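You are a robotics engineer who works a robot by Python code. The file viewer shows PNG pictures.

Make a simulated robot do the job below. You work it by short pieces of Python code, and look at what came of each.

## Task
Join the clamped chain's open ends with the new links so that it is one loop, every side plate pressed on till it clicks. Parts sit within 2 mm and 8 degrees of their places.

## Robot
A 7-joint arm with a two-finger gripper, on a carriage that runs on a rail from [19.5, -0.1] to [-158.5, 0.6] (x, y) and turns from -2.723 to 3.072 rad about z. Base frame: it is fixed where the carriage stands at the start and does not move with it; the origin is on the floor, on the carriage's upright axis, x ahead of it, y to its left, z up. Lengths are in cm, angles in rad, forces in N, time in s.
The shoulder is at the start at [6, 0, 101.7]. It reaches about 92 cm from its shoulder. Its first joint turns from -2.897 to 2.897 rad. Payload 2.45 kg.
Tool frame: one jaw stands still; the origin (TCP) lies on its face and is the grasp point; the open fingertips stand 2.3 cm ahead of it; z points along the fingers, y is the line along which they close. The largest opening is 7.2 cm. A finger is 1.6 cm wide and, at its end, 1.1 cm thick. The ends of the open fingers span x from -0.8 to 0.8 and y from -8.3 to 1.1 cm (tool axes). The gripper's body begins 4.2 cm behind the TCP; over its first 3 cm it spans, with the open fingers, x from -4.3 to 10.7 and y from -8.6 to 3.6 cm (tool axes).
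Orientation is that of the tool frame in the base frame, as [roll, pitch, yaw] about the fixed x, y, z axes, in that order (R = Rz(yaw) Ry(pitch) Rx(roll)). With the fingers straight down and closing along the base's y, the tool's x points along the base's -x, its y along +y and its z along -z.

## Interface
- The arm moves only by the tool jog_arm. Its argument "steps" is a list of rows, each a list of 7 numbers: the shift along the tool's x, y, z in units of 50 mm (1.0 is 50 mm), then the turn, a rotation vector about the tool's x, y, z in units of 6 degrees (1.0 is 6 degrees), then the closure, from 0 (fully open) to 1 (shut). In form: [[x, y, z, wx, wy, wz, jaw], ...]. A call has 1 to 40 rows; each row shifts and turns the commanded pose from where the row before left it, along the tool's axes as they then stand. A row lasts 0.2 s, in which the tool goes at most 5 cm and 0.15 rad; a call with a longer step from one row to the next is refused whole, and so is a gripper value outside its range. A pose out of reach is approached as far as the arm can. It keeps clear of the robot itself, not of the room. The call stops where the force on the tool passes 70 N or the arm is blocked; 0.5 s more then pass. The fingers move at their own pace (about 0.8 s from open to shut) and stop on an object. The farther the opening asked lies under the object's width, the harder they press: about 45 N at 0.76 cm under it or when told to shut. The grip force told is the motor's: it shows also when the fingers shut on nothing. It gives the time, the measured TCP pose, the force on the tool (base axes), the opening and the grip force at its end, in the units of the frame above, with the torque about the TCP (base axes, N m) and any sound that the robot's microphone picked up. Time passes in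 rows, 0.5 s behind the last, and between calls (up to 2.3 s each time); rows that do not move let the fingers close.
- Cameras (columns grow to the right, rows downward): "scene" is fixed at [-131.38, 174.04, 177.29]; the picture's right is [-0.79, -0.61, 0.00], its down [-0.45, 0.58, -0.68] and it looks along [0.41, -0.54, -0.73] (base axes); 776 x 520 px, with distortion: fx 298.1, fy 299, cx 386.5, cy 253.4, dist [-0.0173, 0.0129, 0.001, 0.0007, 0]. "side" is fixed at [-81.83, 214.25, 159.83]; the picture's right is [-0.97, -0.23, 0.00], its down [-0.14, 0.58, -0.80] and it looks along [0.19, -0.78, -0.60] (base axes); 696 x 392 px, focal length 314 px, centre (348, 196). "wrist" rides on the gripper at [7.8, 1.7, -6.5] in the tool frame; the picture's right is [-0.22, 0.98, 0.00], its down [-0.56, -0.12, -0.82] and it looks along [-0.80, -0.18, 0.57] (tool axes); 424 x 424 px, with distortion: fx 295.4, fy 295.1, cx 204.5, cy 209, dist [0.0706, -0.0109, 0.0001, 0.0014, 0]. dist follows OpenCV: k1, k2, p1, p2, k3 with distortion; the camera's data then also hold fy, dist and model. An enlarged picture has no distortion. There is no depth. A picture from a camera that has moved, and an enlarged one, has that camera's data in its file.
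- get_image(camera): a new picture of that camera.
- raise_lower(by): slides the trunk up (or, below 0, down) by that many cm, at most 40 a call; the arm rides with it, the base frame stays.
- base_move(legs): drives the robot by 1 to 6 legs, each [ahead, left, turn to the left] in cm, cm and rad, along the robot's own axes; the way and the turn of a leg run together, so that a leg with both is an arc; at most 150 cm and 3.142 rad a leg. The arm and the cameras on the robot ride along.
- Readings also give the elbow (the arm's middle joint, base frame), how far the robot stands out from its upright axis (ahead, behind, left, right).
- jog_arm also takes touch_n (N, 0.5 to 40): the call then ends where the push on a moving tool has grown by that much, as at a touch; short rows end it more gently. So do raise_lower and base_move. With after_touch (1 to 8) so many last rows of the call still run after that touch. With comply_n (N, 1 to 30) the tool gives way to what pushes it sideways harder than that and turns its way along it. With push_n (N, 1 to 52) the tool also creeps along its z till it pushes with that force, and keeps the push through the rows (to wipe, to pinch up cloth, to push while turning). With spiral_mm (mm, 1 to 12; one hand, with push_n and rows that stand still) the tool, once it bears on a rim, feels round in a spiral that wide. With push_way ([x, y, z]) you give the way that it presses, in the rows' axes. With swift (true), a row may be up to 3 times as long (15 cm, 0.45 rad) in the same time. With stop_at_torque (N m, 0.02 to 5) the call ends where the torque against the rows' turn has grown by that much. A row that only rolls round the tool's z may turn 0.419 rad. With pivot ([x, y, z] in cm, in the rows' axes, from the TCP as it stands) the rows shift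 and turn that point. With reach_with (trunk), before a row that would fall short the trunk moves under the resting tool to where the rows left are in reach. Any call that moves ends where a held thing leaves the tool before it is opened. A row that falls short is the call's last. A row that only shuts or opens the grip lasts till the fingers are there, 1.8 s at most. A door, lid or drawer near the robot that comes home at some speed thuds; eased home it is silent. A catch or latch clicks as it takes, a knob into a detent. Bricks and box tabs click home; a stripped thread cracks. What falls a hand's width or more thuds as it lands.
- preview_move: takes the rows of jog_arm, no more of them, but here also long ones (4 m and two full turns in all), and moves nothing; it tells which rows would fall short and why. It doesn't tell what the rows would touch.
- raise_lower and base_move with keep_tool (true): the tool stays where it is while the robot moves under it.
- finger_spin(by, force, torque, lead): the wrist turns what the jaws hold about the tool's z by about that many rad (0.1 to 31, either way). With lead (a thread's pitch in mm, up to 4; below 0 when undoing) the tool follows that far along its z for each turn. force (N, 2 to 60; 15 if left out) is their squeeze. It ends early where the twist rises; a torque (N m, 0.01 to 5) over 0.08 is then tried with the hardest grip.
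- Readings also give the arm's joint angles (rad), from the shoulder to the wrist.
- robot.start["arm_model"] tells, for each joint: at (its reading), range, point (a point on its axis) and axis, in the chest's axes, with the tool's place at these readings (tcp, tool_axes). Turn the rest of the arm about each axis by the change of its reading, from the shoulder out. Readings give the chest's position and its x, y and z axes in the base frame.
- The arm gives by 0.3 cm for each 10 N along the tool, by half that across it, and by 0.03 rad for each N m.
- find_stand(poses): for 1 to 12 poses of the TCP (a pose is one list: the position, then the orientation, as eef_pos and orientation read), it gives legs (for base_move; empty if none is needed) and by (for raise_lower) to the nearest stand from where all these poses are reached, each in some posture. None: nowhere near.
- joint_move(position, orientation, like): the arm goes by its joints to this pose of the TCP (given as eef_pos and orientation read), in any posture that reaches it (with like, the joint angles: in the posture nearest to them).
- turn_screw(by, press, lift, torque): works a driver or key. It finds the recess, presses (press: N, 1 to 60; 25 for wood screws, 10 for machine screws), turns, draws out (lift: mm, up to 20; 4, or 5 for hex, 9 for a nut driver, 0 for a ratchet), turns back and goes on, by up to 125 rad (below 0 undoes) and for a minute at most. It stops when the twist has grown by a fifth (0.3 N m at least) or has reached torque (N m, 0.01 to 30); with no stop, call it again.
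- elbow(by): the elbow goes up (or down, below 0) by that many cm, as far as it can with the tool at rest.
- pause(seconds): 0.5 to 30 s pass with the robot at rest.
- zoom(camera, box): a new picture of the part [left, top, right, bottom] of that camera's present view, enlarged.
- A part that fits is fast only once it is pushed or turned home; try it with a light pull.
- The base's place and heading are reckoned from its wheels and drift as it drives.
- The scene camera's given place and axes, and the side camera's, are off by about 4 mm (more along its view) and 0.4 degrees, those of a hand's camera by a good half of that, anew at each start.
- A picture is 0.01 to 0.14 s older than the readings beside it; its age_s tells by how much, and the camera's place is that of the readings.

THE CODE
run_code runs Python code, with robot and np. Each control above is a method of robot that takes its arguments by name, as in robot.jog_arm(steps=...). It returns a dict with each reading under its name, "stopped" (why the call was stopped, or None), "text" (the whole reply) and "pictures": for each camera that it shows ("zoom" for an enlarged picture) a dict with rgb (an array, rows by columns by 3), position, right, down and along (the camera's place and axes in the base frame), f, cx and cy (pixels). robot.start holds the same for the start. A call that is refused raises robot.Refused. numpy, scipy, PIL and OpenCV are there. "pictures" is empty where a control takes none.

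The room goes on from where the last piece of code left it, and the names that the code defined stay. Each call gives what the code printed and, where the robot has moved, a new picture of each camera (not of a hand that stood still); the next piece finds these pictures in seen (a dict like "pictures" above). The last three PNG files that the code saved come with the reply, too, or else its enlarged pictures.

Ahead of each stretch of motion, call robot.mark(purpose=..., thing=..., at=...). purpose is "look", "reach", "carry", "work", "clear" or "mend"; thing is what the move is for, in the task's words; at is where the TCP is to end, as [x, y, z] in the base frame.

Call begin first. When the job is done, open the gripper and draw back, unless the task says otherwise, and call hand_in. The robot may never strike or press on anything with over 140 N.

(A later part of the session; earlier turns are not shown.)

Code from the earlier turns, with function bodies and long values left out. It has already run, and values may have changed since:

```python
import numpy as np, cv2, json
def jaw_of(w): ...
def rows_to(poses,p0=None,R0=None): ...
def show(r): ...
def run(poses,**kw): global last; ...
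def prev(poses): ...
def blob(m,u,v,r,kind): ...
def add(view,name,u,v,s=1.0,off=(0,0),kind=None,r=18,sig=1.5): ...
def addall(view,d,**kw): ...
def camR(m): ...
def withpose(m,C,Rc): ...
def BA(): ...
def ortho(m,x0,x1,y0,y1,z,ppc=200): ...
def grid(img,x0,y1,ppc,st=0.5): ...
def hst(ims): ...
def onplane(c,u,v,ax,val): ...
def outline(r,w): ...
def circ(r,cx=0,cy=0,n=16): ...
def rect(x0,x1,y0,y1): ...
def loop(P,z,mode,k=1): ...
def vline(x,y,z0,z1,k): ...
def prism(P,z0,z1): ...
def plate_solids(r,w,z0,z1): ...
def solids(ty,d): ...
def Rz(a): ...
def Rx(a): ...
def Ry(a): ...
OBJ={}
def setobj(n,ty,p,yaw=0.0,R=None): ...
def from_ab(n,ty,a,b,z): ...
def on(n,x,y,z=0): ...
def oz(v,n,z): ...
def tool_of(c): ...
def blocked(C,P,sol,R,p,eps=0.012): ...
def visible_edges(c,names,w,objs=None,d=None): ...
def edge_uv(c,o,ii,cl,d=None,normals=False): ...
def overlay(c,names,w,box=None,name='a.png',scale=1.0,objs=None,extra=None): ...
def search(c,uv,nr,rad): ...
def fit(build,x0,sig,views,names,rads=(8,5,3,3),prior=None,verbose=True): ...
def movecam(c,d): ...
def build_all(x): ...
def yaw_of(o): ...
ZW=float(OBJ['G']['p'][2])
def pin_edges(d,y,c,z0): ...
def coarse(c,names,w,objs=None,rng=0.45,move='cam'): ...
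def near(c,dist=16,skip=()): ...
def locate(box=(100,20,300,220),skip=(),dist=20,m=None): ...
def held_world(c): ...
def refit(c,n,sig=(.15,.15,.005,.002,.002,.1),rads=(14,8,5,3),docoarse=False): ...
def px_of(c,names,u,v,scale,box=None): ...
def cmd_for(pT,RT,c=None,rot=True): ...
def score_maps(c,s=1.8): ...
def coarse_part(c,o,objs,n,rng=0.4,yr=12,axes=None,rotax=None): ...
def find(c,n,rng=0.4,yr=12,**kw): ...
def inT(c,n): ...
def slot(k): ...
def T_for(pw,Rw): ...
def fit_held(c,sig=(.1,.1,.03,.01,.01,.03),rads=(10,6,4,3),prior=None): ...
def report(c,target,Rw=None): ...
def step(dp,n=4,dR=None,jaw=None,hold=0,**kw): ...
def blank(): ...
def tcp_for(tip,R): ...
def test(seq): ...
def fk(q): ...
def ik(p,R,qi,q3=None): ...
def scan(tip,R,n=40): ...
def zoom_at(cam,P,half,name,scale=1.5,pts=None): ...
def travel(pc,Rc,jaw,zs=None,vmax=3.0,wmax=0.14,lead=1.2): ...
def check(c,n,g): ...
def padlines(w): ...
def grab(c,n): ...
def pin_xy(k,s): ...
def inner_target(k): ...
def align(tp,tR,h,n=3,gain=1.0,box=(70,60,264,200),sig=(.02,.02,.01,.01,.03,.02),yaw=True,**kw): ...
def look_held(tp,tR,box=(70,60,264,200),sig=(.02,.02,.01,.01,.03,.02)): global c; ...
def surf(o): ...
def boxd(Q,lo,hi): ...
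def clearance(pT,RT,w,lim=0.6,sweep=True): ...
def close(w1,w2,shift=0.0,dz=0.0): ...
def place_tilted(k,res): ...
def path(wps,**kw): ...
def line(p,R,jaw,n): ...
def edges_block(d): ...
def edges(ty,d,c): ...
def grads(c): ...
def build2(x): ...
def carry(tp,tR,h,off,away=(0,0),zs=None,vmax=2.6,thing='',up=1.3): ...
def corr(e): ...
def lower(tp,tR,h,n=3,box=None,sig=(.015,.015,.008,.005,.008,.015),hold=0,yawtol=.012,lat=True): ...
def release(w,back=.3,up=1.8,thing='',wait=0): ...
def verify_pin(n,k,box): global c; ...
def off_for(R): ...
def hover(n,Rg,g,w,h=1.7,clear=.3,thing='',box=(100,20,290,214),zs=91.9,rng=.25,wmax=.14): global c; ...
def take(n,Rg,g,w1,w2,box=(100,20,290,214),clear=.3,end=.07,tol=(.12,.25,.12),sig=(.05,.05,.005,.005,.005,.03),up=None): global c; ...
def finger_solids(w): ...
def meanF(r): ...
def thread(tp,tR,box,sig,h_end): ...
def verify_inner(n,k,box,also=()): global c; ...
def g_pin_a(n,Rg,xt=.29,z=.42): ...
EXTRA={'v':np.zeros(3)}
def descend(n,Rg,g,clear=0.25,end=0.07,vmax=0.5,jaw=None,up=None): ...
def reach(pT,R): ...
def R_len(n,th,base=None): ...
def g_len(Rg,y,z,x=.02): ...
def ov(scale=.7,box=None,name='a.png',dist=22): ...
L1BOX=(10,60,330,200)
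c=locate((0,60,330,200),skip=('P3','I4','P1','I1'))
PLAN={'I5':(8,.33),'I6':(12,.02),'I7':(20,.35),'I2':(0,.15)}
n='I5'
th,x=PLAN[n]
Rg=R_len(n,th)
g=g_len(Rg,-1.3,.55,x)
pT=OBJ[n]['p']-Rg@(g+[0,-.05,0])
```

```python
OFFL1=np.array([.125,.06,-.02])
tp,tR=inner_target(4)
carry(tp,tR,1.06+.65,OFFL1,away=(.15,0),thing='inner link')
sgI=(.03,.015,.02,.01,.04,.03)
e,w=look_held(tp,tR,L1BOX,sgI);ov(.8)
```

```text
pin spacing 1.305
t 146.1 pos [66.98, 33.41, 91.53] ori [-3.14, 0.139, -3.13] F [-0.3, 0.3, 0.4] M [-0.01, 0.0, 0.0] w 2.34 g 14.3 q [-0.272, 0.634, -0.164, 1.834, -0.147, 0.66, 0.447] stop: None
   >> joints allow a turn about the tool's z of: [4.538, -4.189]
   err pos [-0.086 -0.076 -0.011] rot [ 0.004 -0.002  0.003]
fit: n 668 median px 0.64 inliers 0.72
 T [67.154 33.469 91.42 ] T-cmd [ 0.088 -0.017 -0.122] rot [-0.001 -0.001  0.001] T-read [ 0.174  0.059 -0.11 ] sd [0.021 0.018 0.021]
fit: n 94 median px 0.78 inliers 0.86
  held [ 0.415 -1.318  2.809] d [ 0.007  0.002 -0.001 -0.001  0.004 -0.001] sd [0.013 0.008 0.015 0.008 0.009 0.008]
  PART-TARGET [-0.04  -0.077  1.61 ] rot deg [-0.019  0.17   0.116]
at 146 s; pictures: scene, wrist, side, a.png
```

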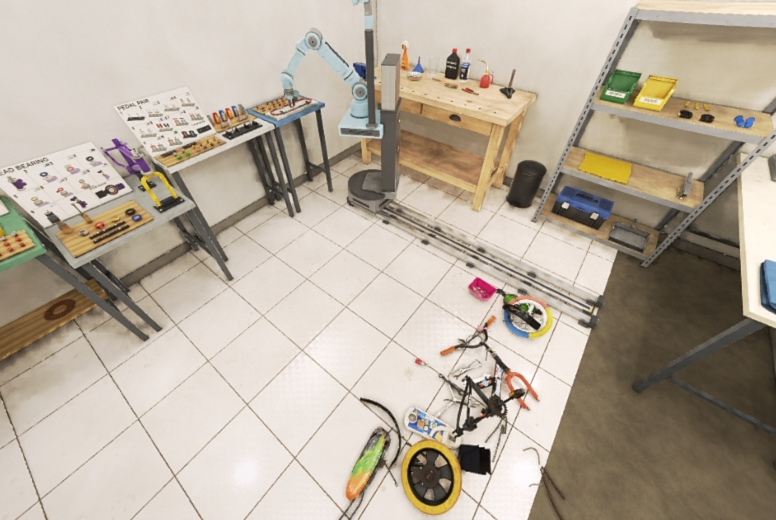

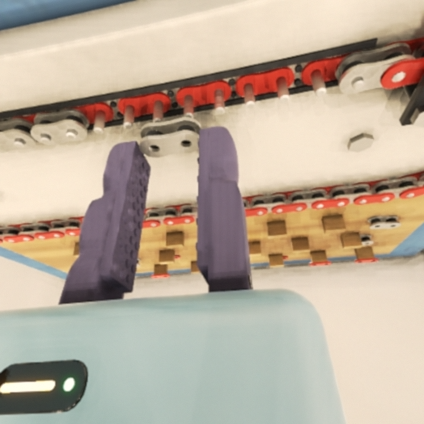

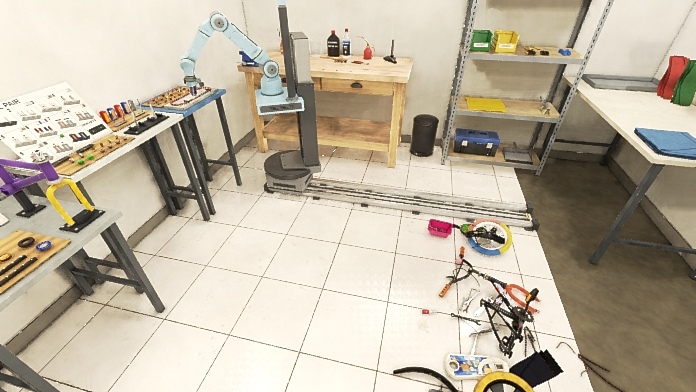

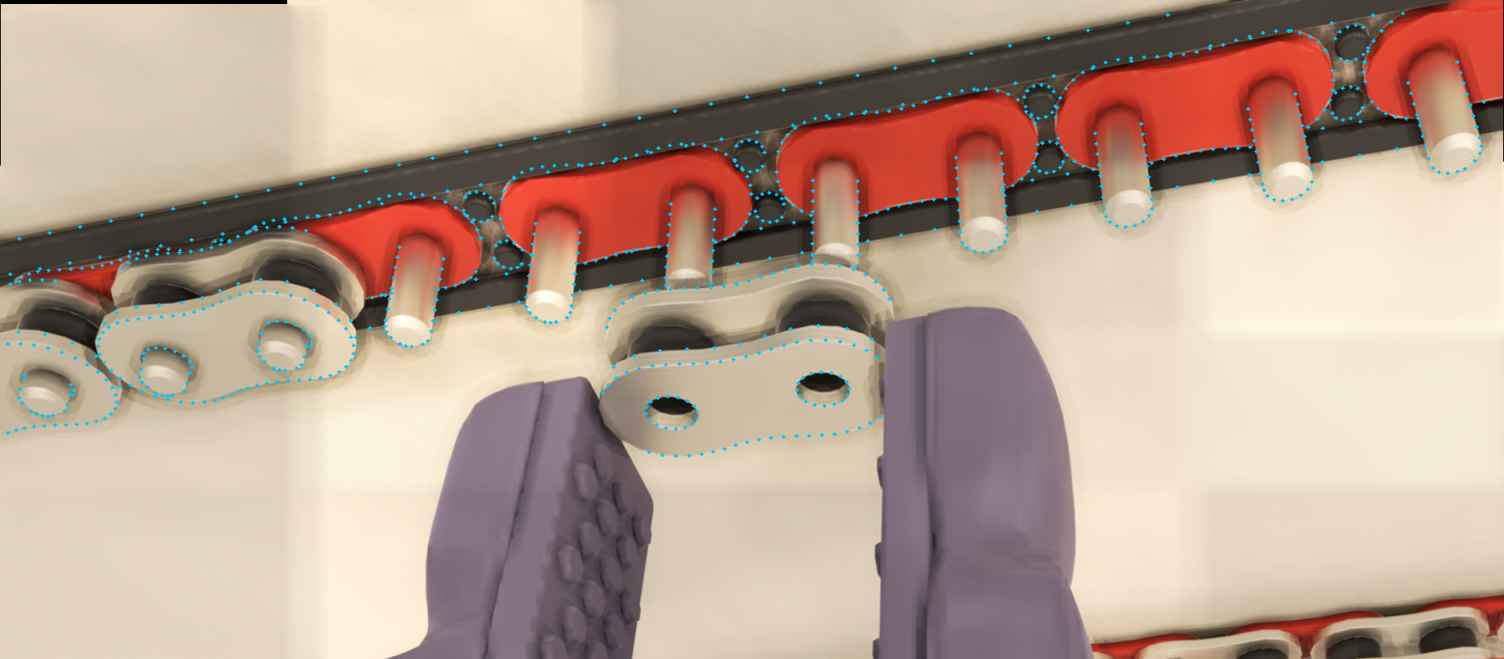

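```python
for m_ in('P3','P1'): refit(c,m_,sig=(.03,.03,.003,.002,.002,.03),rads=(6,4,3))
for m_ in('I4','I1'): refit(c,m_,sig=(.03,.03,.003,.002,.002,.03),rads=(6,4,3))
sgI2=(.015,.01,.008,.005,.012,.015)
e,w=thread(tp,tR,L1BOX,sgI2,.62)
ov(1.0,(500,500,1500,1200))
```

```text
fit: n 58 median px 0.52 inliers 0.85
  P3 [67.152 28.315 86.828] yaw 1.39 up [-0. -0.  1.] moved [ 0.006 -0.002 -0.   ] sd [0.006 0.006 0.003 0.002 0.002 0.008]
fit: n 40 median px 0.55 inliers 0.86
  P1 [67.203 25.811 86.828] yaw -0.02 up [0. 0. 1.] moved [-0.017  0.014 -0.   ] sd [0.007 0.009 0.003 0.002 0.002 0.009]
fit: n 95 median px 0.43 inliers 0.92
  I4 [67.182 27.064 86.978] yaw 1.05 up [-0.  0.  1.] moved [-0.007 -0.006  0.   ] sd [0.005 0.006 0.003 0.002 0.002 0.006]
fit: n 26 median px 0.33 inliers 0.8
  I1 [67.212 24.549 86.978] yaw 0.16 up [ 0. -0.  1.] moved [-0.015  0.028 -0.   ] sd [0.015 0.009 0.003 0.002 0.002 0.023]
  PART-TARGET [-0.04  -0.077  1.61 ] rot deg [-0.019  0.17   0.116]
t 146.9 pos [67.14, 33.59, 91.0] ori [-3.14, 0.139, -3.13] F [0.5, 0.5, -0.6] M [-0.02, 0.0, 0.01] w 2.34 g 13.6 q [-0.272, 0.642, -0.164, 1.833, -0.143, 0.653, 0.449] stop: None
   >> joints allow a turn about the tool's z of: [4.538, -4.189]
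   err pos [ 0.056  0.063 -0.122] rot [ 0.004 -0.002  0.003]
fit: n 664 median px 0.55 inliers 0.81
 T [67.239 33.548 91.046] T-cmd [ 0.155  0.021 -0.076] rot [-0.001 -0.     0.001] T-read [ 0.099 -0.042  0.046] sd [0.02  0.015 0.021]
fit: n 102 median px 0.77 inliers 0.82
  held [ 0.415 -1.318  2.809] d [ 0.     0.001 -0.001 -0.    -0.001  0.   ] sd [0.007 0.005 0.007 0.004 0.007 0.006]
  PART-TARGET [0.043 0.001 1.238] rot deg [-0.039  0.152  0.09 ]
  PART-TARGET [0.043 0.001 1.238] rot deg [-0.039  0.152  0.09 ]
t 148.2 pos [67.02, 33.49, 90.72] ori [-3.139, 0.139, -3.13] F [0.4, -0.7, 0.1] M [0.01, 0.01, -0.01] w 2.34 g 14.1 q [-0.272, 0.649, -0.162, 1.836, -0.14, 0.641, 0.452] stop: None
   >> mean force: [0.6, -0.3, 0.37]
   >> joints allow a turn about the tool's z of: [4.538, -4.189]
   err pos [-0.045 -0.037 -0.024] rot [ 0.003 -0.002  0.003]
fit: n 573 median px 0.66 inliers 0.67
 T [67.162 33.564 90.616] T-cmd [ 0.098  0.037 -0.128] rot [-0.002  0.     0.001] T-read [ 0.142  0.074 -0.104] sd [0.021 0.019 0.022]
fit: n 102 median px 0.75 inliers 0.83
  held [ 0.421 -1.314  2.799] d [ 0.006  0.003 -0.01  -0.001 -0.003 -0.001] sd [0.016 0.009 0.019 0.01  0.008 0.009]
  PART-TARGET [-0.044  0.019  0.817] rot deg [-0.022  0.055  0.128]
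  PART-TARGET [-0.044  0.019  0.817] rot deg [-0.022  0.055  0.128]
t 149.1 pos [66.93, 33.5, 90.37] ori [-3.14, 0.139, -3.13] F [0.2, 0.2, -0.1] M [0.03, 0.04, -0.05] w 2.34 g 14.0 q [-0.272, 0.653, -0.162, 1.836, -0.138, 0.635, 0.454] stop: None
   >> mean force: [-0.26, -0.02, -0.01]
   >> joints allow a turn about the tool's z of: [4.538, -4.189]
   err pos [-0.135 -0.027 -0.177] rot [ 0.004 -0.002  0.003]
fit: n 542 median px 0.66 inliers 0.72
 T [67.174 33.565 90.419] T-cmd [ 0.109  0.038 -0.128] rot [-0.002 -0.     0.001] T-read [0.244 0.065 0.049] sd [0.021 0.018 0.022]
fit: n 105 median px 0.68 inliers 0.87
  held [ 0.427 -1.311  2.79 ] d [ 0.007  0.004 -0.008 -0.001  0.    -0.001] sd [0.016 0.009 0.018 0.009 0.008 0.009]
  PART-TARGET [-0.039  0.023  0.627] rot deg [0.052 0.043 0.186]
at 149 s; pictures: scene, wrist, side, a.png
```

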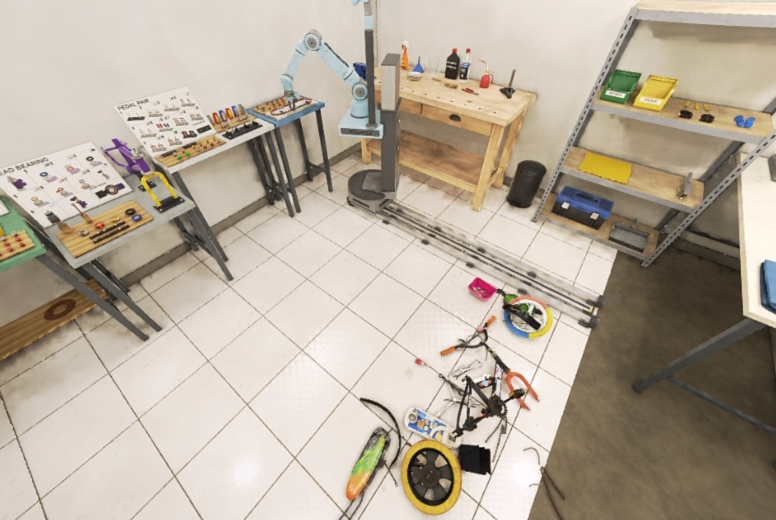

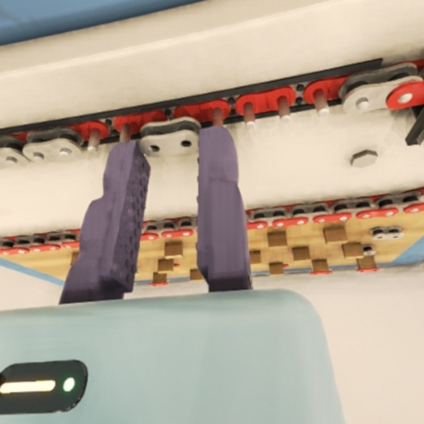

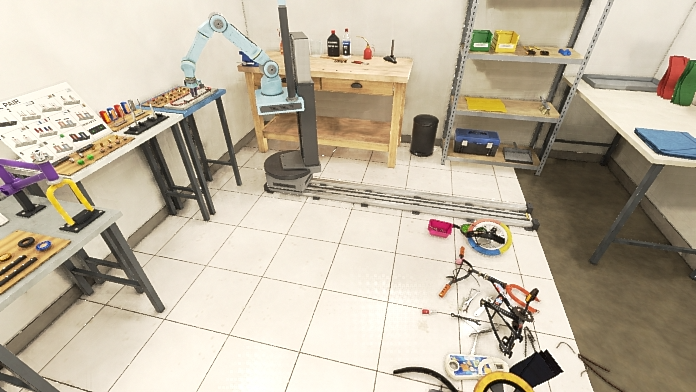

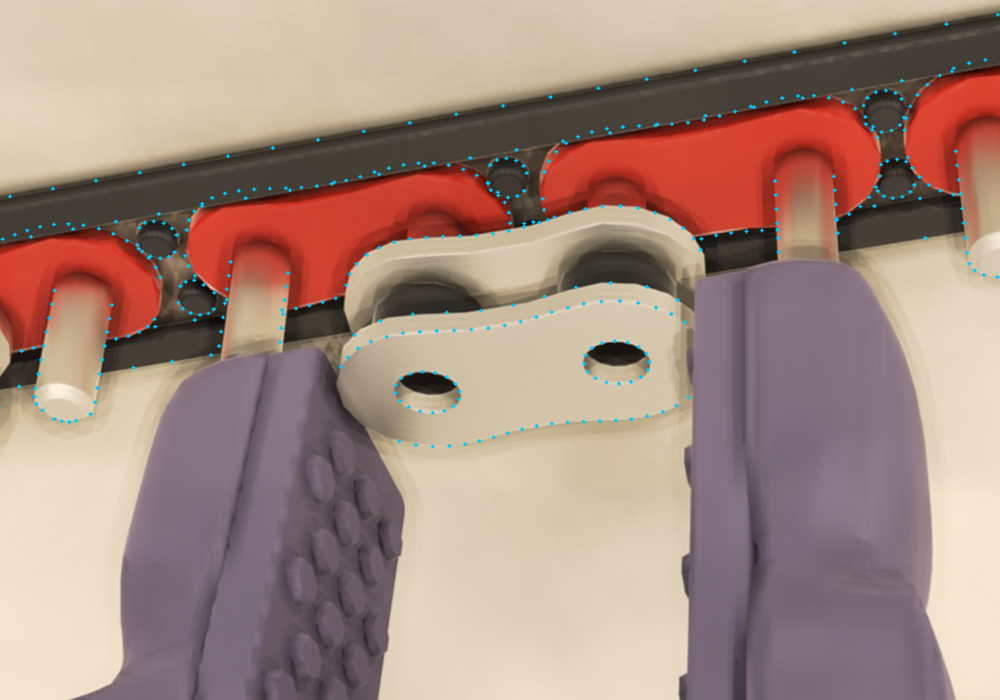

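```python
release(3.2,.2,1.5,'inner link')
verify_inner('I5',4,L1BOX);ov(.8)
for k in(3,5,6): print(k,end=' ');inner_target(k)
```

```text
t 150.9 pos [66.81, 33.65, 92.03] ori [-3.139, 0.139, -3.13] F [0.5, 0.8, -0.2] M [-0.03, -0.02, 0.03] w 3.22 g 0.1 q [-0.279, 0.628, -0.168, 1.824, -0.152, 0.679, 0.447] stop: None
   >> joints allow a turn about the tool's z of: [4.538, -4.189]
   err pos [-0.253 -0.077 -0.016] rot [ 0.003 -0.002  0.003]
  pin spacing 1.305
fit: n 492 median px 0.49 inliers 0.85
 T [67.117 33.795 91.941] T-cmd [ 0.054  0.068 -0.105] rot [-0.002  0.     0.002] T-read [ 0.307  0.145 -0.089] sd [0.024 0.022 0.022]
fit: n 99 median px 0.46 inliers 0.92
  I5 [67.159 32.187 86.971] yaw 0.15 up [-0.003  0.003  1.   ] moved [-0.024 -0.023 -0.007] sd [0.024 0.013 0.026 0.01  0.008 0.011]
  off its seat by [-0.024 -0.023 -0.007] [-0.003  0.003  1.   ]
fit: n 56 median px 0.46 inliers 0.83
  P5 [67.157 30.92  86.828] yaw -0.97 up [-0.  0.  1.] moved [-0.002 -0.004 -0.   ] sd [0.007 0.005 0.003 0.002 0.002 0.01 ]
fit: n 64 median px 0.47 inliers 0.87
  P4 [67.173 33.467 86.828] yaw -1.28 up [-0. -0.  1.] moved [-0.02  -0.031 -0.   ] sd [0.006 0.004 0.003 0.002 0.002 0.011]
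  pin spacing 1.278
fit: n 100 median px 0.46 inliers 0.92
  I5 [67.151 32.192 86.978] yaw 0.38 up [-0.  0.  1.] moved [-0.012 -0.001 -0.   ] sd [0.004 0.004 0.003 0.002 0.002 0.006]
3   pin spacing 1.334
5   pin spacing 1.227
6   pin spacing 1.286
at 151 s; pictures: scene, wrist, side, a.png
```

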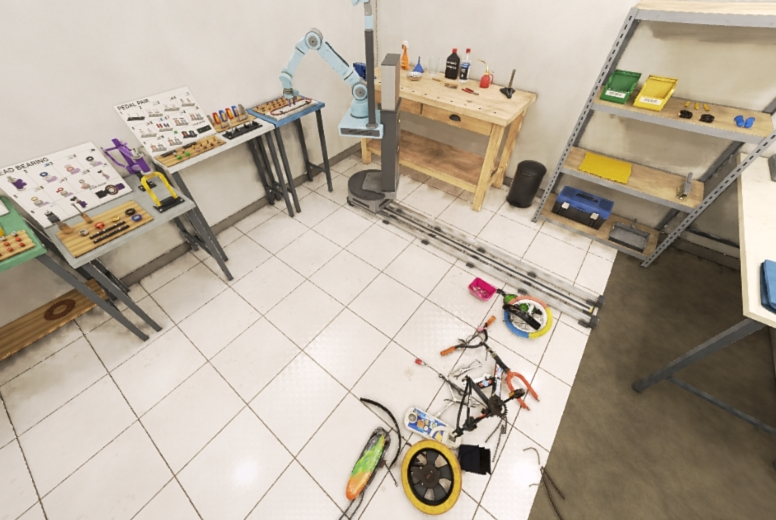

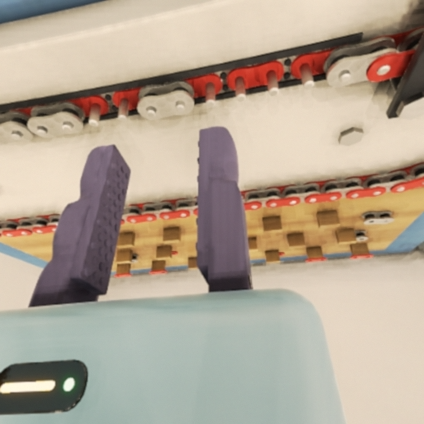

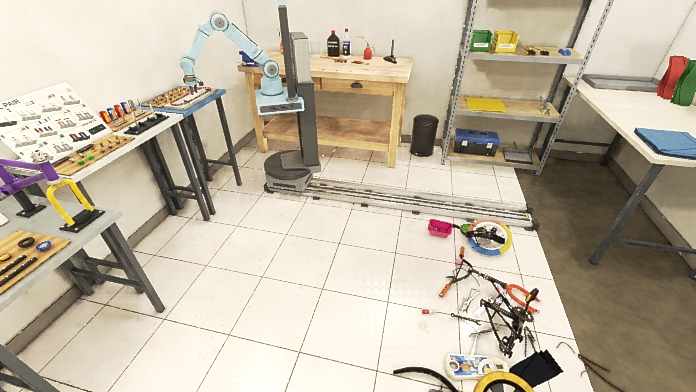

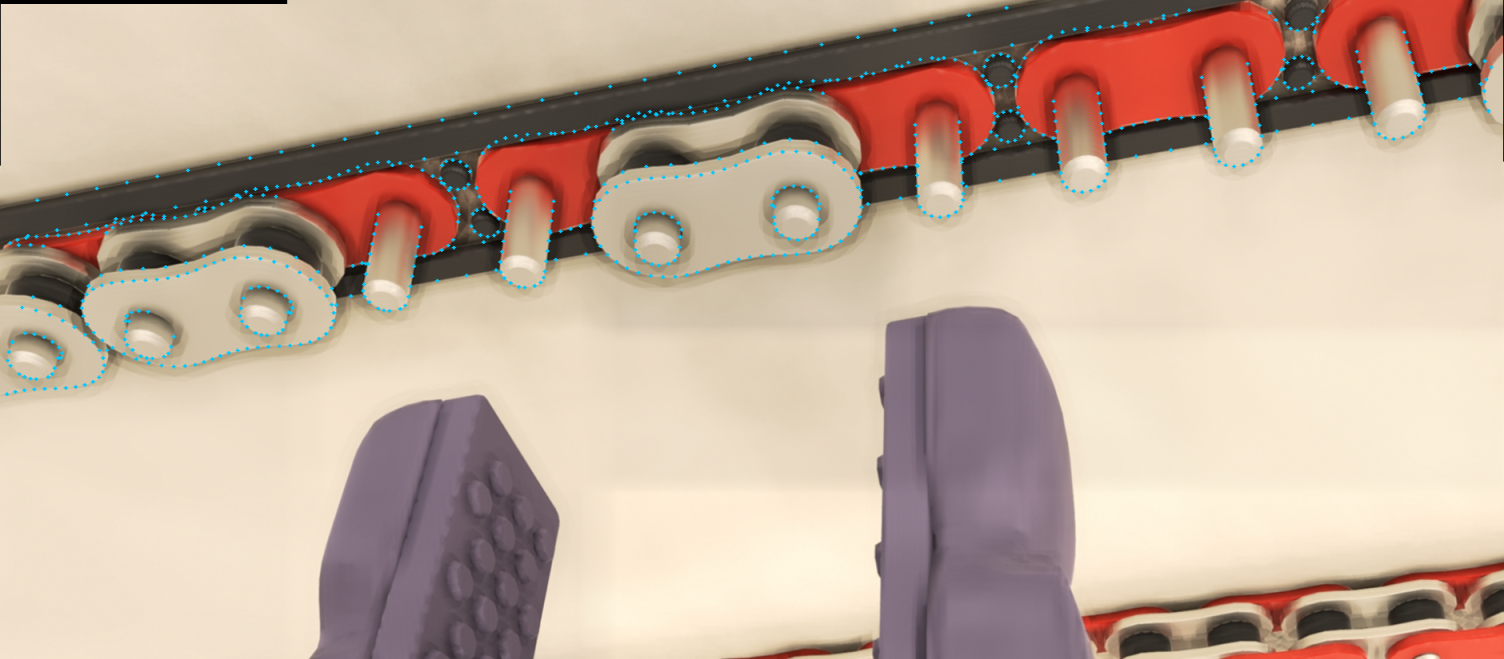

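```python
n='I6';th,x=PLAN[n];Rg=R_len(n,th);g=g_len(Rg,-1.3,.53,x)
hover(n,Rg,g,3.2,h=1.7,clear=.33,thing='inner link',box=(0,40,330,230))
ov(.8);check(c,n,g)
```

```text
clearance [('I6', 'fix', 0.35), ('I6', 'mov', 0.41)]
t 153.3 pos [84.47, 47.34, 90.15] ori [-3.14, 0.21, 2.975] F [0.0, 0.5, 0.5] M [0.0, 0.0, 0.01] w 3.22 g 0.1 q [-0.236, 1.257, -0.264, 0.529, -0.316, 1.454, 0.389] stop: None
   >> joints allow a turn about the tool's z of: [2.793, -3.491]
   err pos [-0.332  0.058 -0.092] rot [-0.002 -0.     0.008]
fit: n 117 median px 0.53 inliers 0.78
 T [84.814 47.412 90.215] T-cmd [ 0.012  0.129 -0.027] rot [-0.004  0.003  0.007] T-read [0.344 0.072 0.065] sd [0.028 0.042 0.038]
fit: n 126 median px 0.87 inliers 0.78
  I6 [85.175 45.685 85.82 ] yaw -10.13 up [-0.  0.  1.] moved [-0.004  0.001  0.001] sd [0.006 0.006 0.005 0.002 0.002 0.007]
  total move [0.006 0.031 0.001]
  in tool [ 0.275 -1.624  4.44 ] minus grip [ 0.145 -0.324  1.722]
at 153 s; pictures: scene, wrist, side, a.png
```

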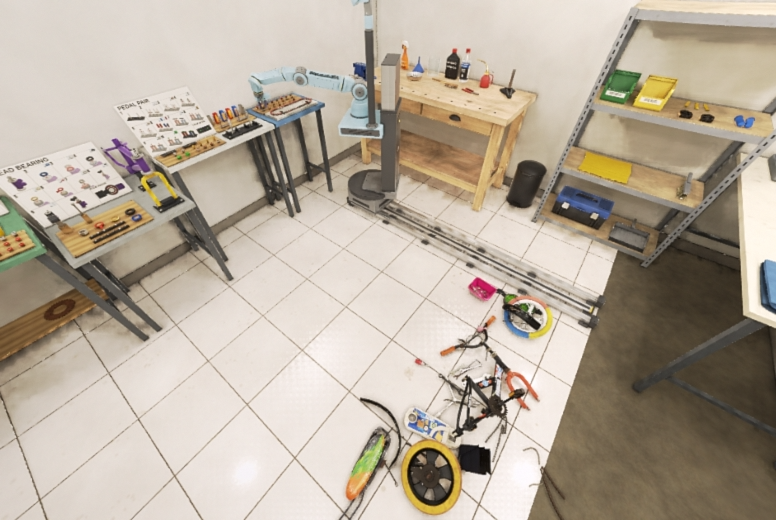

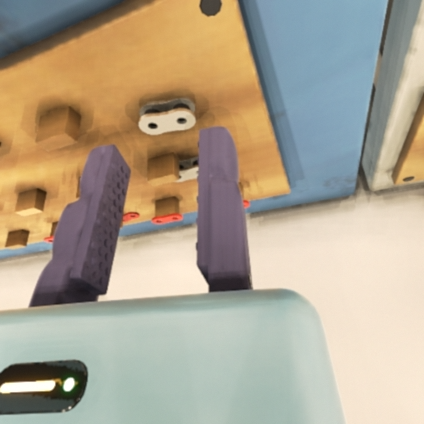

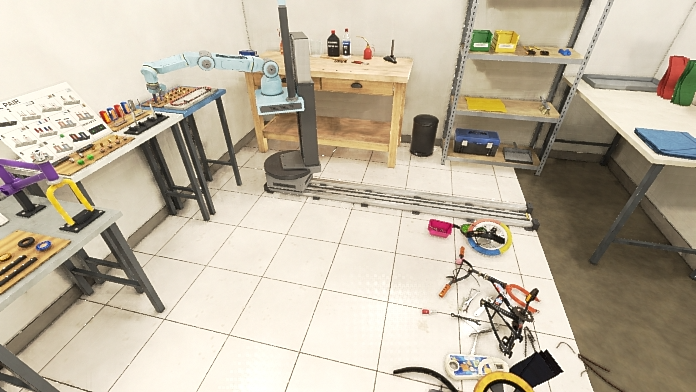

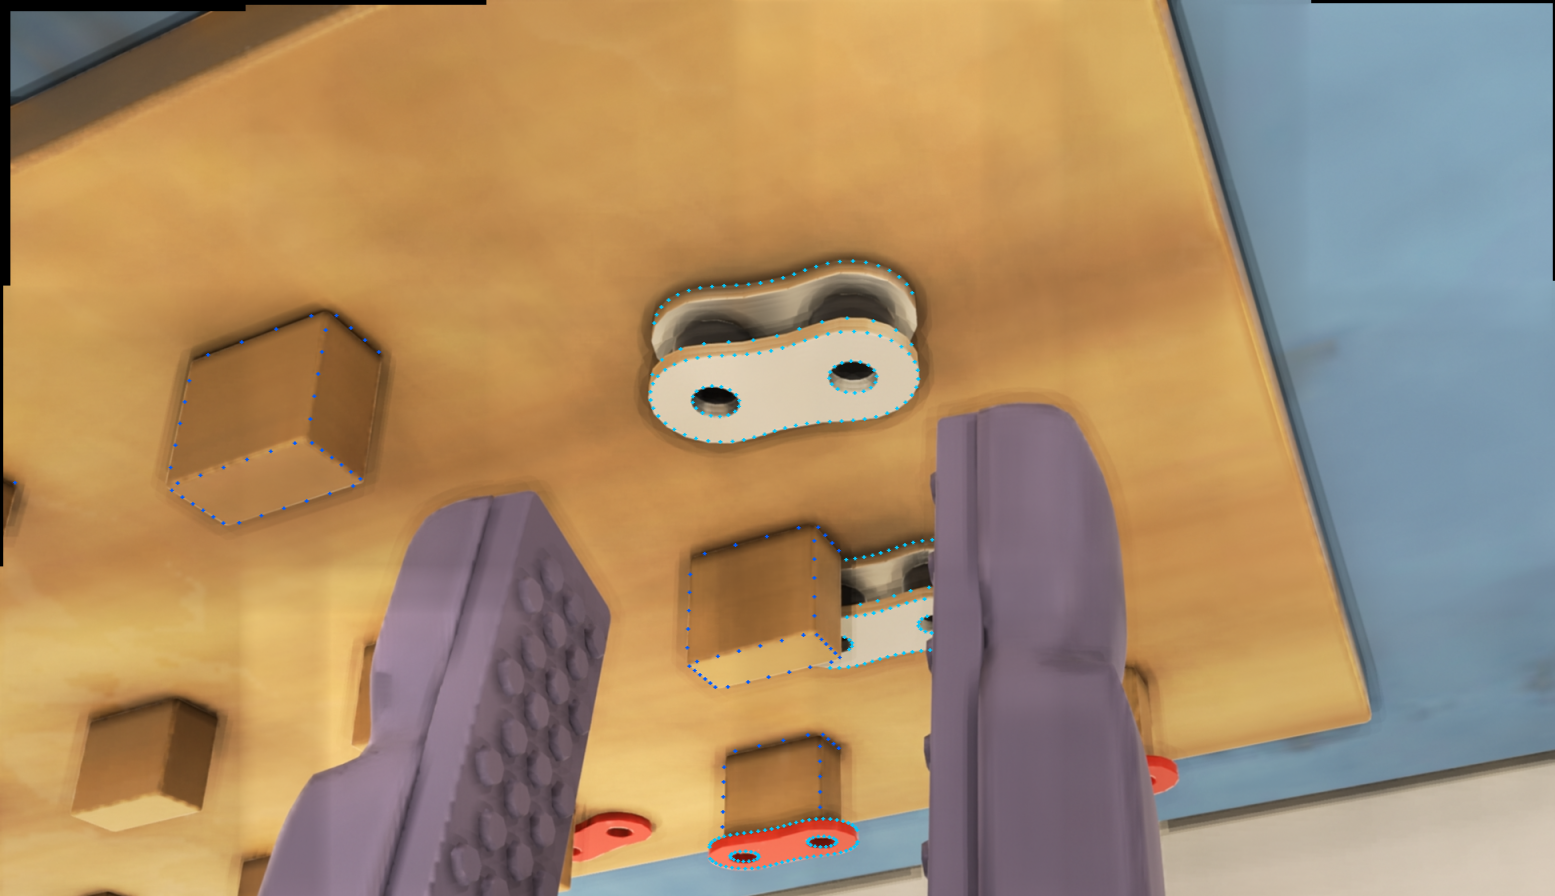

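```python
take(n,Rg,g,2.8,2.05,box=(0,40,330,230),clear=.3,end=.07,tol=(.25,.25,.1))
tp,tR=inner_target(5)
carry(tp,tR,1.06+.65,OFFL1+[-.02,-.04,-.05],thing='inner link')
e,w=look_held(tp,tR,L1BOX,sgI);ov(.8)
```

```text
t 155.1 pos [84.79, 47.16, 88.64] ori [3.139, 0.21, 2.97] F [0.1, 0.5, 0.6] M [-0.02, 0.02, 0.0] w 3.22 g 0.1 q [-0.232, 1.272, -0.26, 0.543, -0.304, 1.412, 0.414] stop: None
   >> joints allow a turn about the tool's z of: [2.793, -3.491]
   err pos [-0.186  0.152  0.107] rot [ 0.002 -0.001  0.004]
fit: n 101 median px 0.61 inliers 0.73
 T [85.011 47.226 88.568] T-cmd [0.035 0.218 0.035] rot [-0.002  0.001 -0.001] T-read [ 0.221  0.066 -0.072] sd [0.025 0.04  0.037]
fit: n 124 median px 1.09 inliers 0.67
  I6 [85.166 45.689 85.822] yaw -10.06 up [-0.001  0.001  1.   ] moved [ 0.001 -0.006  0.001] sd [0.007 0.007 0.005 0.002 0.002 0.008]
  total move [-0.009  0.004  0.001]
  in tool [ 0.156 -1.48   2.777] minus grip [ 0.026 -0.18   0.059]
t 156.6 pos [84.86, 47.01, 88.64] ori [3.139, 0.21, 2.97] F [0.4, -0.1, -0.9] M [0.04, 0.05, -0.02] w 2.29 g 12.9 q [-0.232, 1.267, -0.26, 0.555, -0.302, 1.405, 0.414] stop: None
   >> mean force: [-0.09, 0.2, -0.08]
   >> joints allow a turn about the tool's z of: [2.793, -3.491]
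   err pos [-0.116  0.002  0.107] rot [ 0.002 -0.001  0.004]
fit: n 97 median px 0.51 inliers 0.77
 T [85.014 47.1   88.581] T-cmd [0.037 0.092 0.048] rot [-0.001  0.002 -0.001] T-read [ 0.154  0.09  -0.059] sd [0.025 0.039 0.036]
fit: n 105 median px 0.97 inliers 0.72
  I6 [85.201 45.705 85.823] yaw -10.45 up [-0.002  0.001  1.   ] moved [ 0.007 -0.141  0.002] sd [0.008 0.008 0.005 0.005 0.004 0.009]
  in tool [ 0.15  -1.336  2.789] minus grip [ 0.02  -0.036  0.07 ]
  pin spacing 1.227
t 159.4 pos [66.61, 35.9, 91.46] ori [3.138, 0.208, -3.135] F [0.3, 0.1, 0.2] M [-0.02, 0.01, -0.01] w 2.29 g 13.3 q [-0.367, 0.646, -0.215, 1.824, -0.155, 0.602, 0.543] stop: None
   >> joints allow a turn about the tool's z of: [4.538, -4.189]
   err pos [-0.044 -0.133 -0.057] rot [ 0.005 -0.003  0.002]
fit: n 690 median px 0.58 inliers 0.72
 T [66.744 36.077 91.446] T-cmd [ 0.09   0.044 -0.07 ] rot [0.001 0.002 0.002] T-read [ 0.134  0.177 -0.014] sd [0.018 0.017 0.02 ]
fit: n 89 median px 0.77 inliers 0.74
  held [ 0.152 -1.338  2.784] d [ 0.002 -0.001 -0.004  0.    -0.003 -0.002] sd [0.015 0.009 0.016 0.008 0.009 0.01 ]
  PART-TARGET [-0.021  0.027  1.711] rot deg [ 0.047 -0.042  0.23 ]
at 159 s; pictures: scene, wrist, side, a.png
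```

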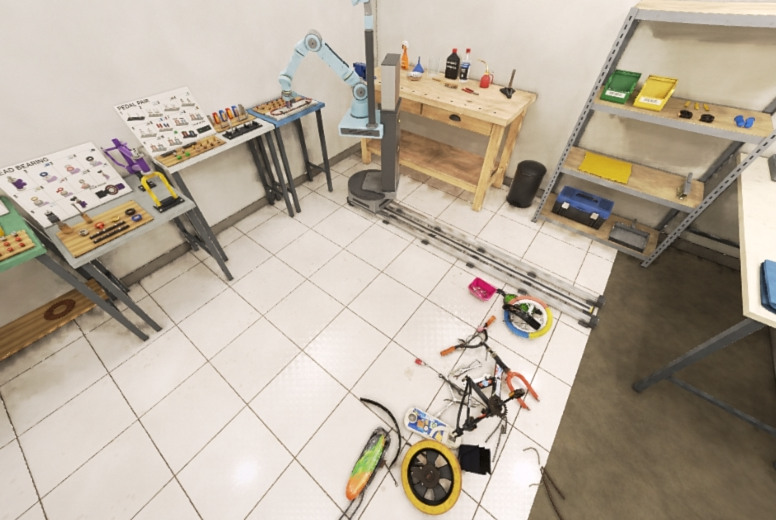

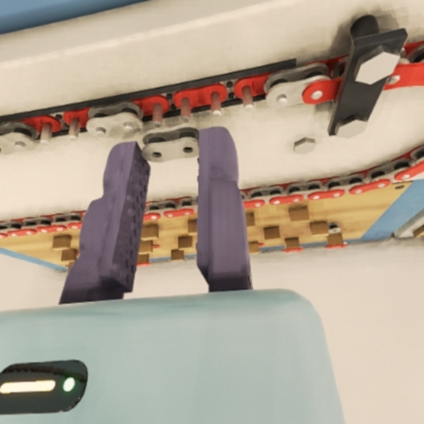

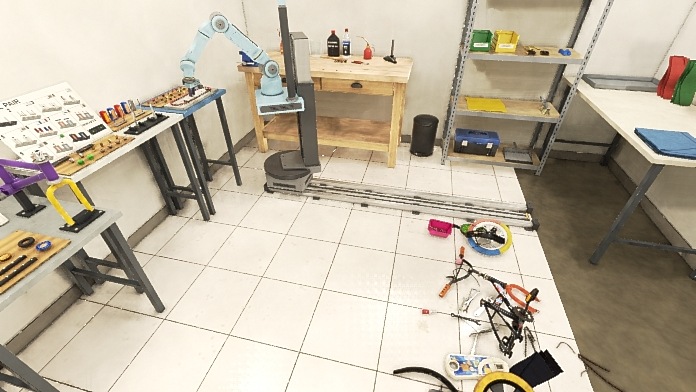

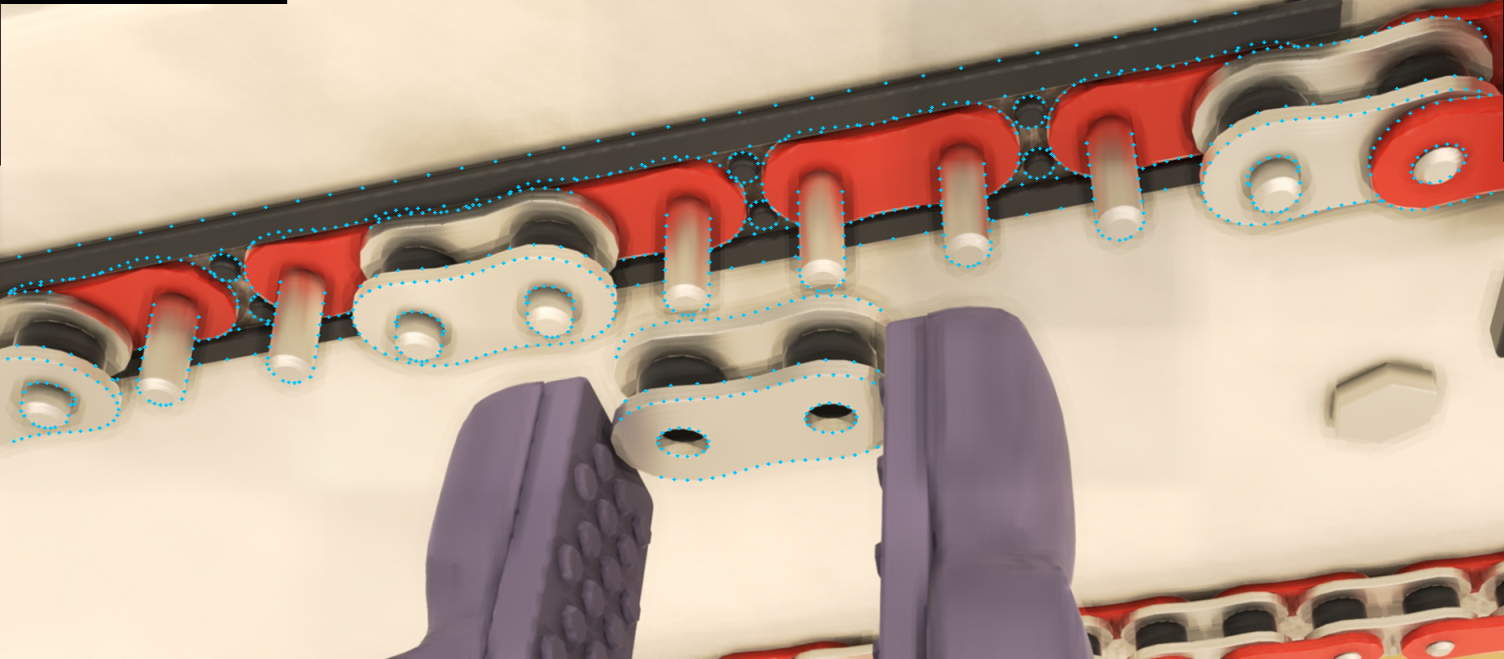

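```python
e,w=thread(tp,tR,L1BOX,sgI2,.64)
ov(1.0,(500,500,1500,1200))
```

```text
PART-TARGET [-0.021  0.027  1.711] rot deg [ 0.047 -0.042  0.23 ]
t 160.2 pos [66.67, 36.0, 91.02] ori [3.138, 0.208, -3.135] F [-0.2, 0.3, -0.5] M [0.02, 0.0, 0.02] w 2.29 g 13.4 q [-0.365, 0.656, -0.215, 1.826, -0.15, 0.59, 0.546] stop: None
   >> joints allow a turn about the tool's z of: [4.538, -4.189]
   err pos [ 0.007 -0.021  0.024] rot [ 0.005 -0.003  0.002]
fit: n 614 median px 0.62 inliers 0.68
 T [66.773 36.089 90.891] T-cmd [ 0.109  0.068 -0.105] rot [0.001 0.003 0.002] T-read [ 0.103  0.089 -0.129] sd [0.018 0.018 0.02 ]
fit: n 88 median px 0.87 inliers 0.73
  held [ 0.156 -1.339  2.784] d [ 0.005 -0.001 -0.     0.     0.002  0.   ] sd [0.008 0.006 0.007 0.004 0.007 0.007]
  PART-TARGET [0.002 0.035 1.156] rot deg [-0.012  0.091  0.206]
  PART-TARGET [0.002 0.035 1.156] rot deg [-0.012  0.091  0.206]
t 161.5 pos [66.51, 36.03, 90.63] ori [3.138, 0.208, -3.135] F [-0.5, 0.0, -0.4] M [0.0, 0.02, -0.01] w 2.29 g 13.3 q [-0.363, 0.661, -0.213, 1.827, -0.147, 0.581, 0.548] stop: None
   >> mean force: [-0.05, -0.09, 0.32]
   >> joints allow a turn about the tool's z of: [4.538, -4.189]
   err pos [-0.152  0.025 -0.07 ] rot [ 0.005 -0.003  0.002]
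fit: n 556 median px 0.74 inliers 0.65
 T [66.831 36.009 90.541] T-cmd [ 0.169  0.004 -0.159] rot [0.    0.001 0.001] T-read [ 0.321 -0.021 -0.089] sd [0.019 0.02  0.021]
fit: n 84 median px 0.9 inliers 0.64
  held [ 0.165 -1.34   2.777] d [ 0.009 -0.001 -0.007  0.003  0.005  0.001] sd [0.017 0.011 0.021 0.01  0.011 0.01 ]
  PART-TARGET [ 0.053 -0.047  0.812] rot deg [-0.18   0.278  0.043]
  PART-TARGET [ 0.053 -0.047  0.812] rot deg [-0.18   0.278  0.043]
t 162.4 pos [66.53, 36.0, 90.47] ori [3.138, 0.208, -3.135] F [0.0, 0.3, -0.3] M [-0.01, -0.02, -0.01] w 2.29 g 13.2 q [-0.365, 0.665, -0.213, 1.827, -0.147, 0.578, 0.55] stop: None
   >> mean force: [0.92, -0.62, -0.11]
   >> joints allow a turn about the tool's z of: [4.538, -4.189]
   err pos [-0.132 -0.005 -0.059] rot [ 0.005 -0.003  0.002]
fit: n 491 median px 0.89 inliers 0.58
 T [66.758 36.07  90.436] T-cmd [ 0.095  0.064 -0.093] rot [0.001 0.002 0.003] T-read [ 0.228  0.07  -0.034] sd [0.02  0.023 0.023]
fit: n 88 median px 0.93 inliers 0.7
  held [ 0.171 -1.339  2.767] d [ 0.005  0.001 -0.011  0.002 -0.004  0.001] sd [0.017 0.01  0.02  0.01  0.011 0.01 ]
  PART-TARGET [-0.027  0.019  0.714] rot deg [-0.194  0.108  0.053]
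at 162 s; pictures: scene, wrist, side, a.png
```

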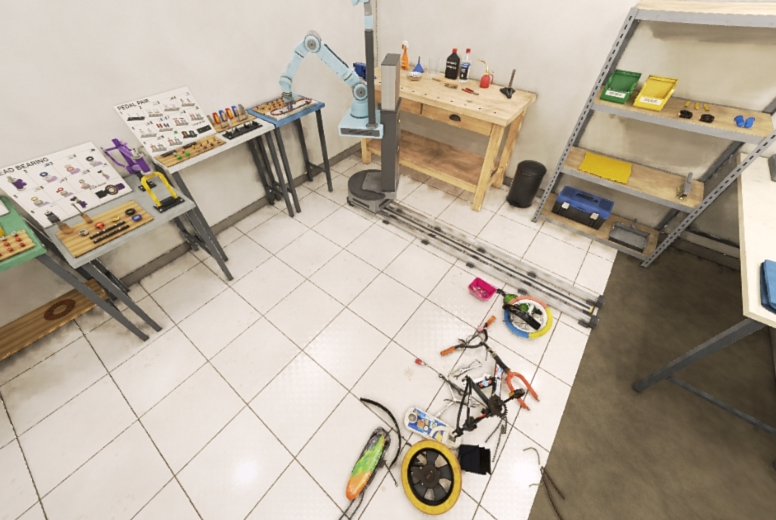

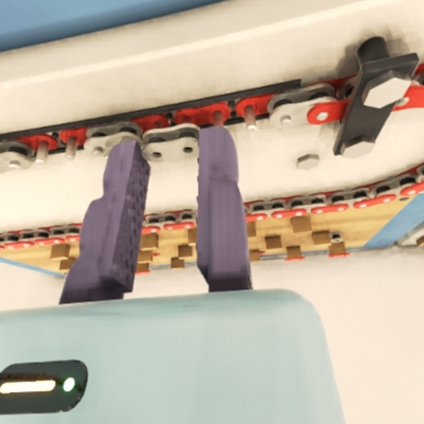

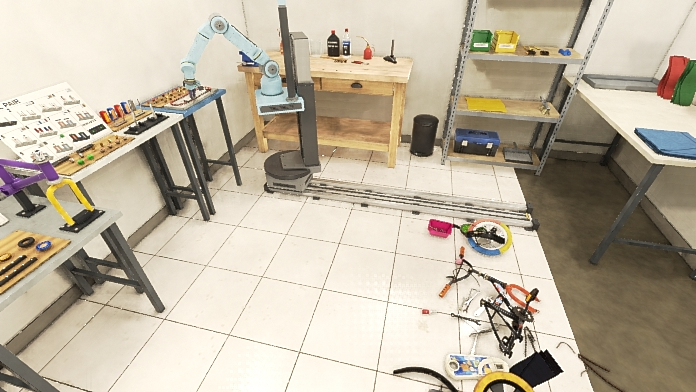

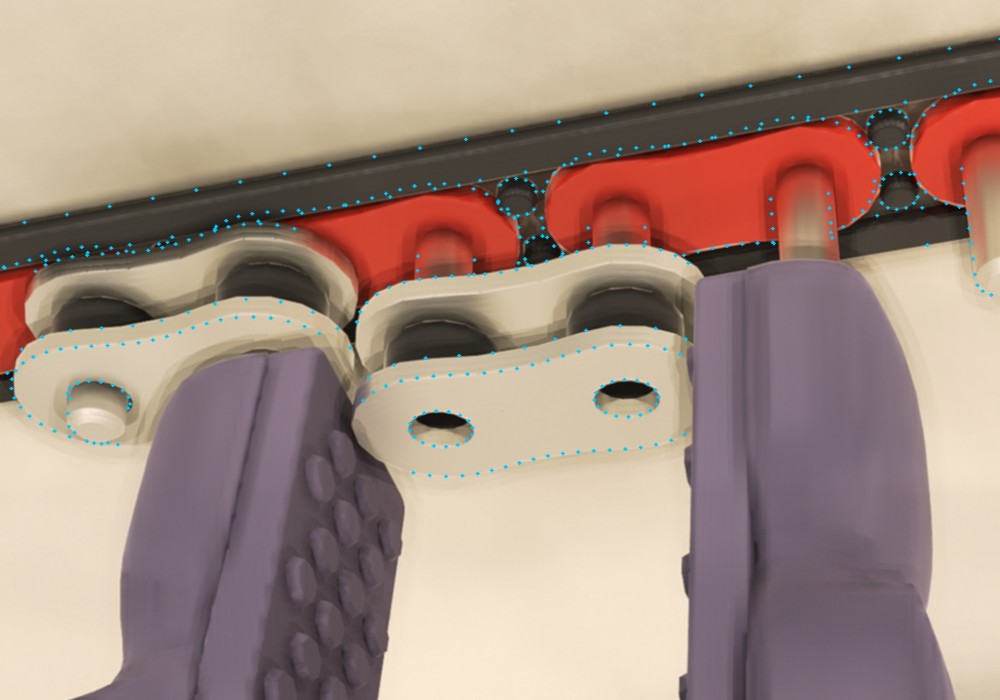

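```python
release(3.2,.2,1.5,'inner link')
verify_inner('I6',5,L1BOX)
for m_ in('I5','P5','P3'): refit(c,m_,sig=(.03,.03,.003,.002,.002,.03),rads=(6,4,3))
ov(.8)
for k in(3,6): print(k,end=' ');inner_target(k)
```

```text
t 164.3 pos [66.63, 36.25, 92.01] ori [3.138, 0.208, -3.135] F [0.1, -0.2, 0.2] M [-0.02, 0.02, 0.01] w 3.25 g 0.0 q [-0.37, 0.641, -0.218, 1.817, -0.159, 0.62, 0.539] stop: None
   >> joints allow a turn about the tool's z of: [4.538, -4.189]
   err pos [-0.031  0.045 -0.018] rot [ 0.005 -0.003  0.002]
  pin spacing 1.227
fit: n 489 median px 0.66 inliers 0.72
 T [66.739 36.2   91.95 ] T-cmd [ 0.078 -0.005 -0.079] rot [0.002 0.001 0.003] T-read [ 0.109 -0.05  -0.06 ] sd [0.022 0.026 0.023]
fit: n 96 median px 0.47 inliers 0.9
  I6 [67.175 34.739 86.968] yaw -0.31 up [-0.004  0.005  1.   ] moved [-0.013  0.024 -0.011] sd [0.026 0.013 0.025 0.01  0.008 0.013]
  off its seat by [-0.013  0.024 -0.011] [-0.004  0.005  1.   ]
fit: n 35 median px 0.74 inliers 0.76
  P4 [67.172 33.462 86.828] yaw -1.08 up [-0. -0.  1.] moved [-0.002 -0.005 -0.   ] sd [0.009 0.007 0.003 0.002 0.002 0.013]
fit: n 65 median px 0.46 inliers 0.78
  P6 [67.18  35.991 86.828] yaw -0.78 up [-0. -0.  1.] moved [-0.015  0.027 -0.   ] sd [0.007 0.004 0.003 0.002 0.002 0.011]
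  pin spacing 1.259
fit: n 96 median px 0.51 inliers 0.88
  I6 [67.163 34.743 86.977] yaw 0.11 up [-0.  0.  1.] moved [-0.015  0.017 -0.001] sd [0.005 0.005 0.003 0.002 0.002 0.006]
fit: n 96 median px 0.47 inliers 0.87
  I5 [67.153 32.208 86.978] yaw 0.83 up [-0.  0.  1.] moved [ 0.002  0.016 -0.   ] sd [0.005 0.005 0.003 0.002 0.002 0.007]
fit: n 48 median px 0.44 inliers 0.68
  P5 [67.153 30.918 86.828] yaw -0.55 up [-0.  0.  1.] moved [-0.004 -0.001 -0.   ] sd [0.008 0.007 0.003 0.002 0.002 0.01 ]
fit: n 52 median px 0.45 inliers 0.75
  P3 [67.152 28.313 86.828] yaw 1.52 up [-0. -0.  1.] moved [-0.    -0.002 -0.   ] sd [0.007 0.008 0.003 0.002 0.002 0.008]
3   pin spacing 1.335
6   pin spacing 1.258
at 164 s; pictures: scene, wrist, side, a.png
```

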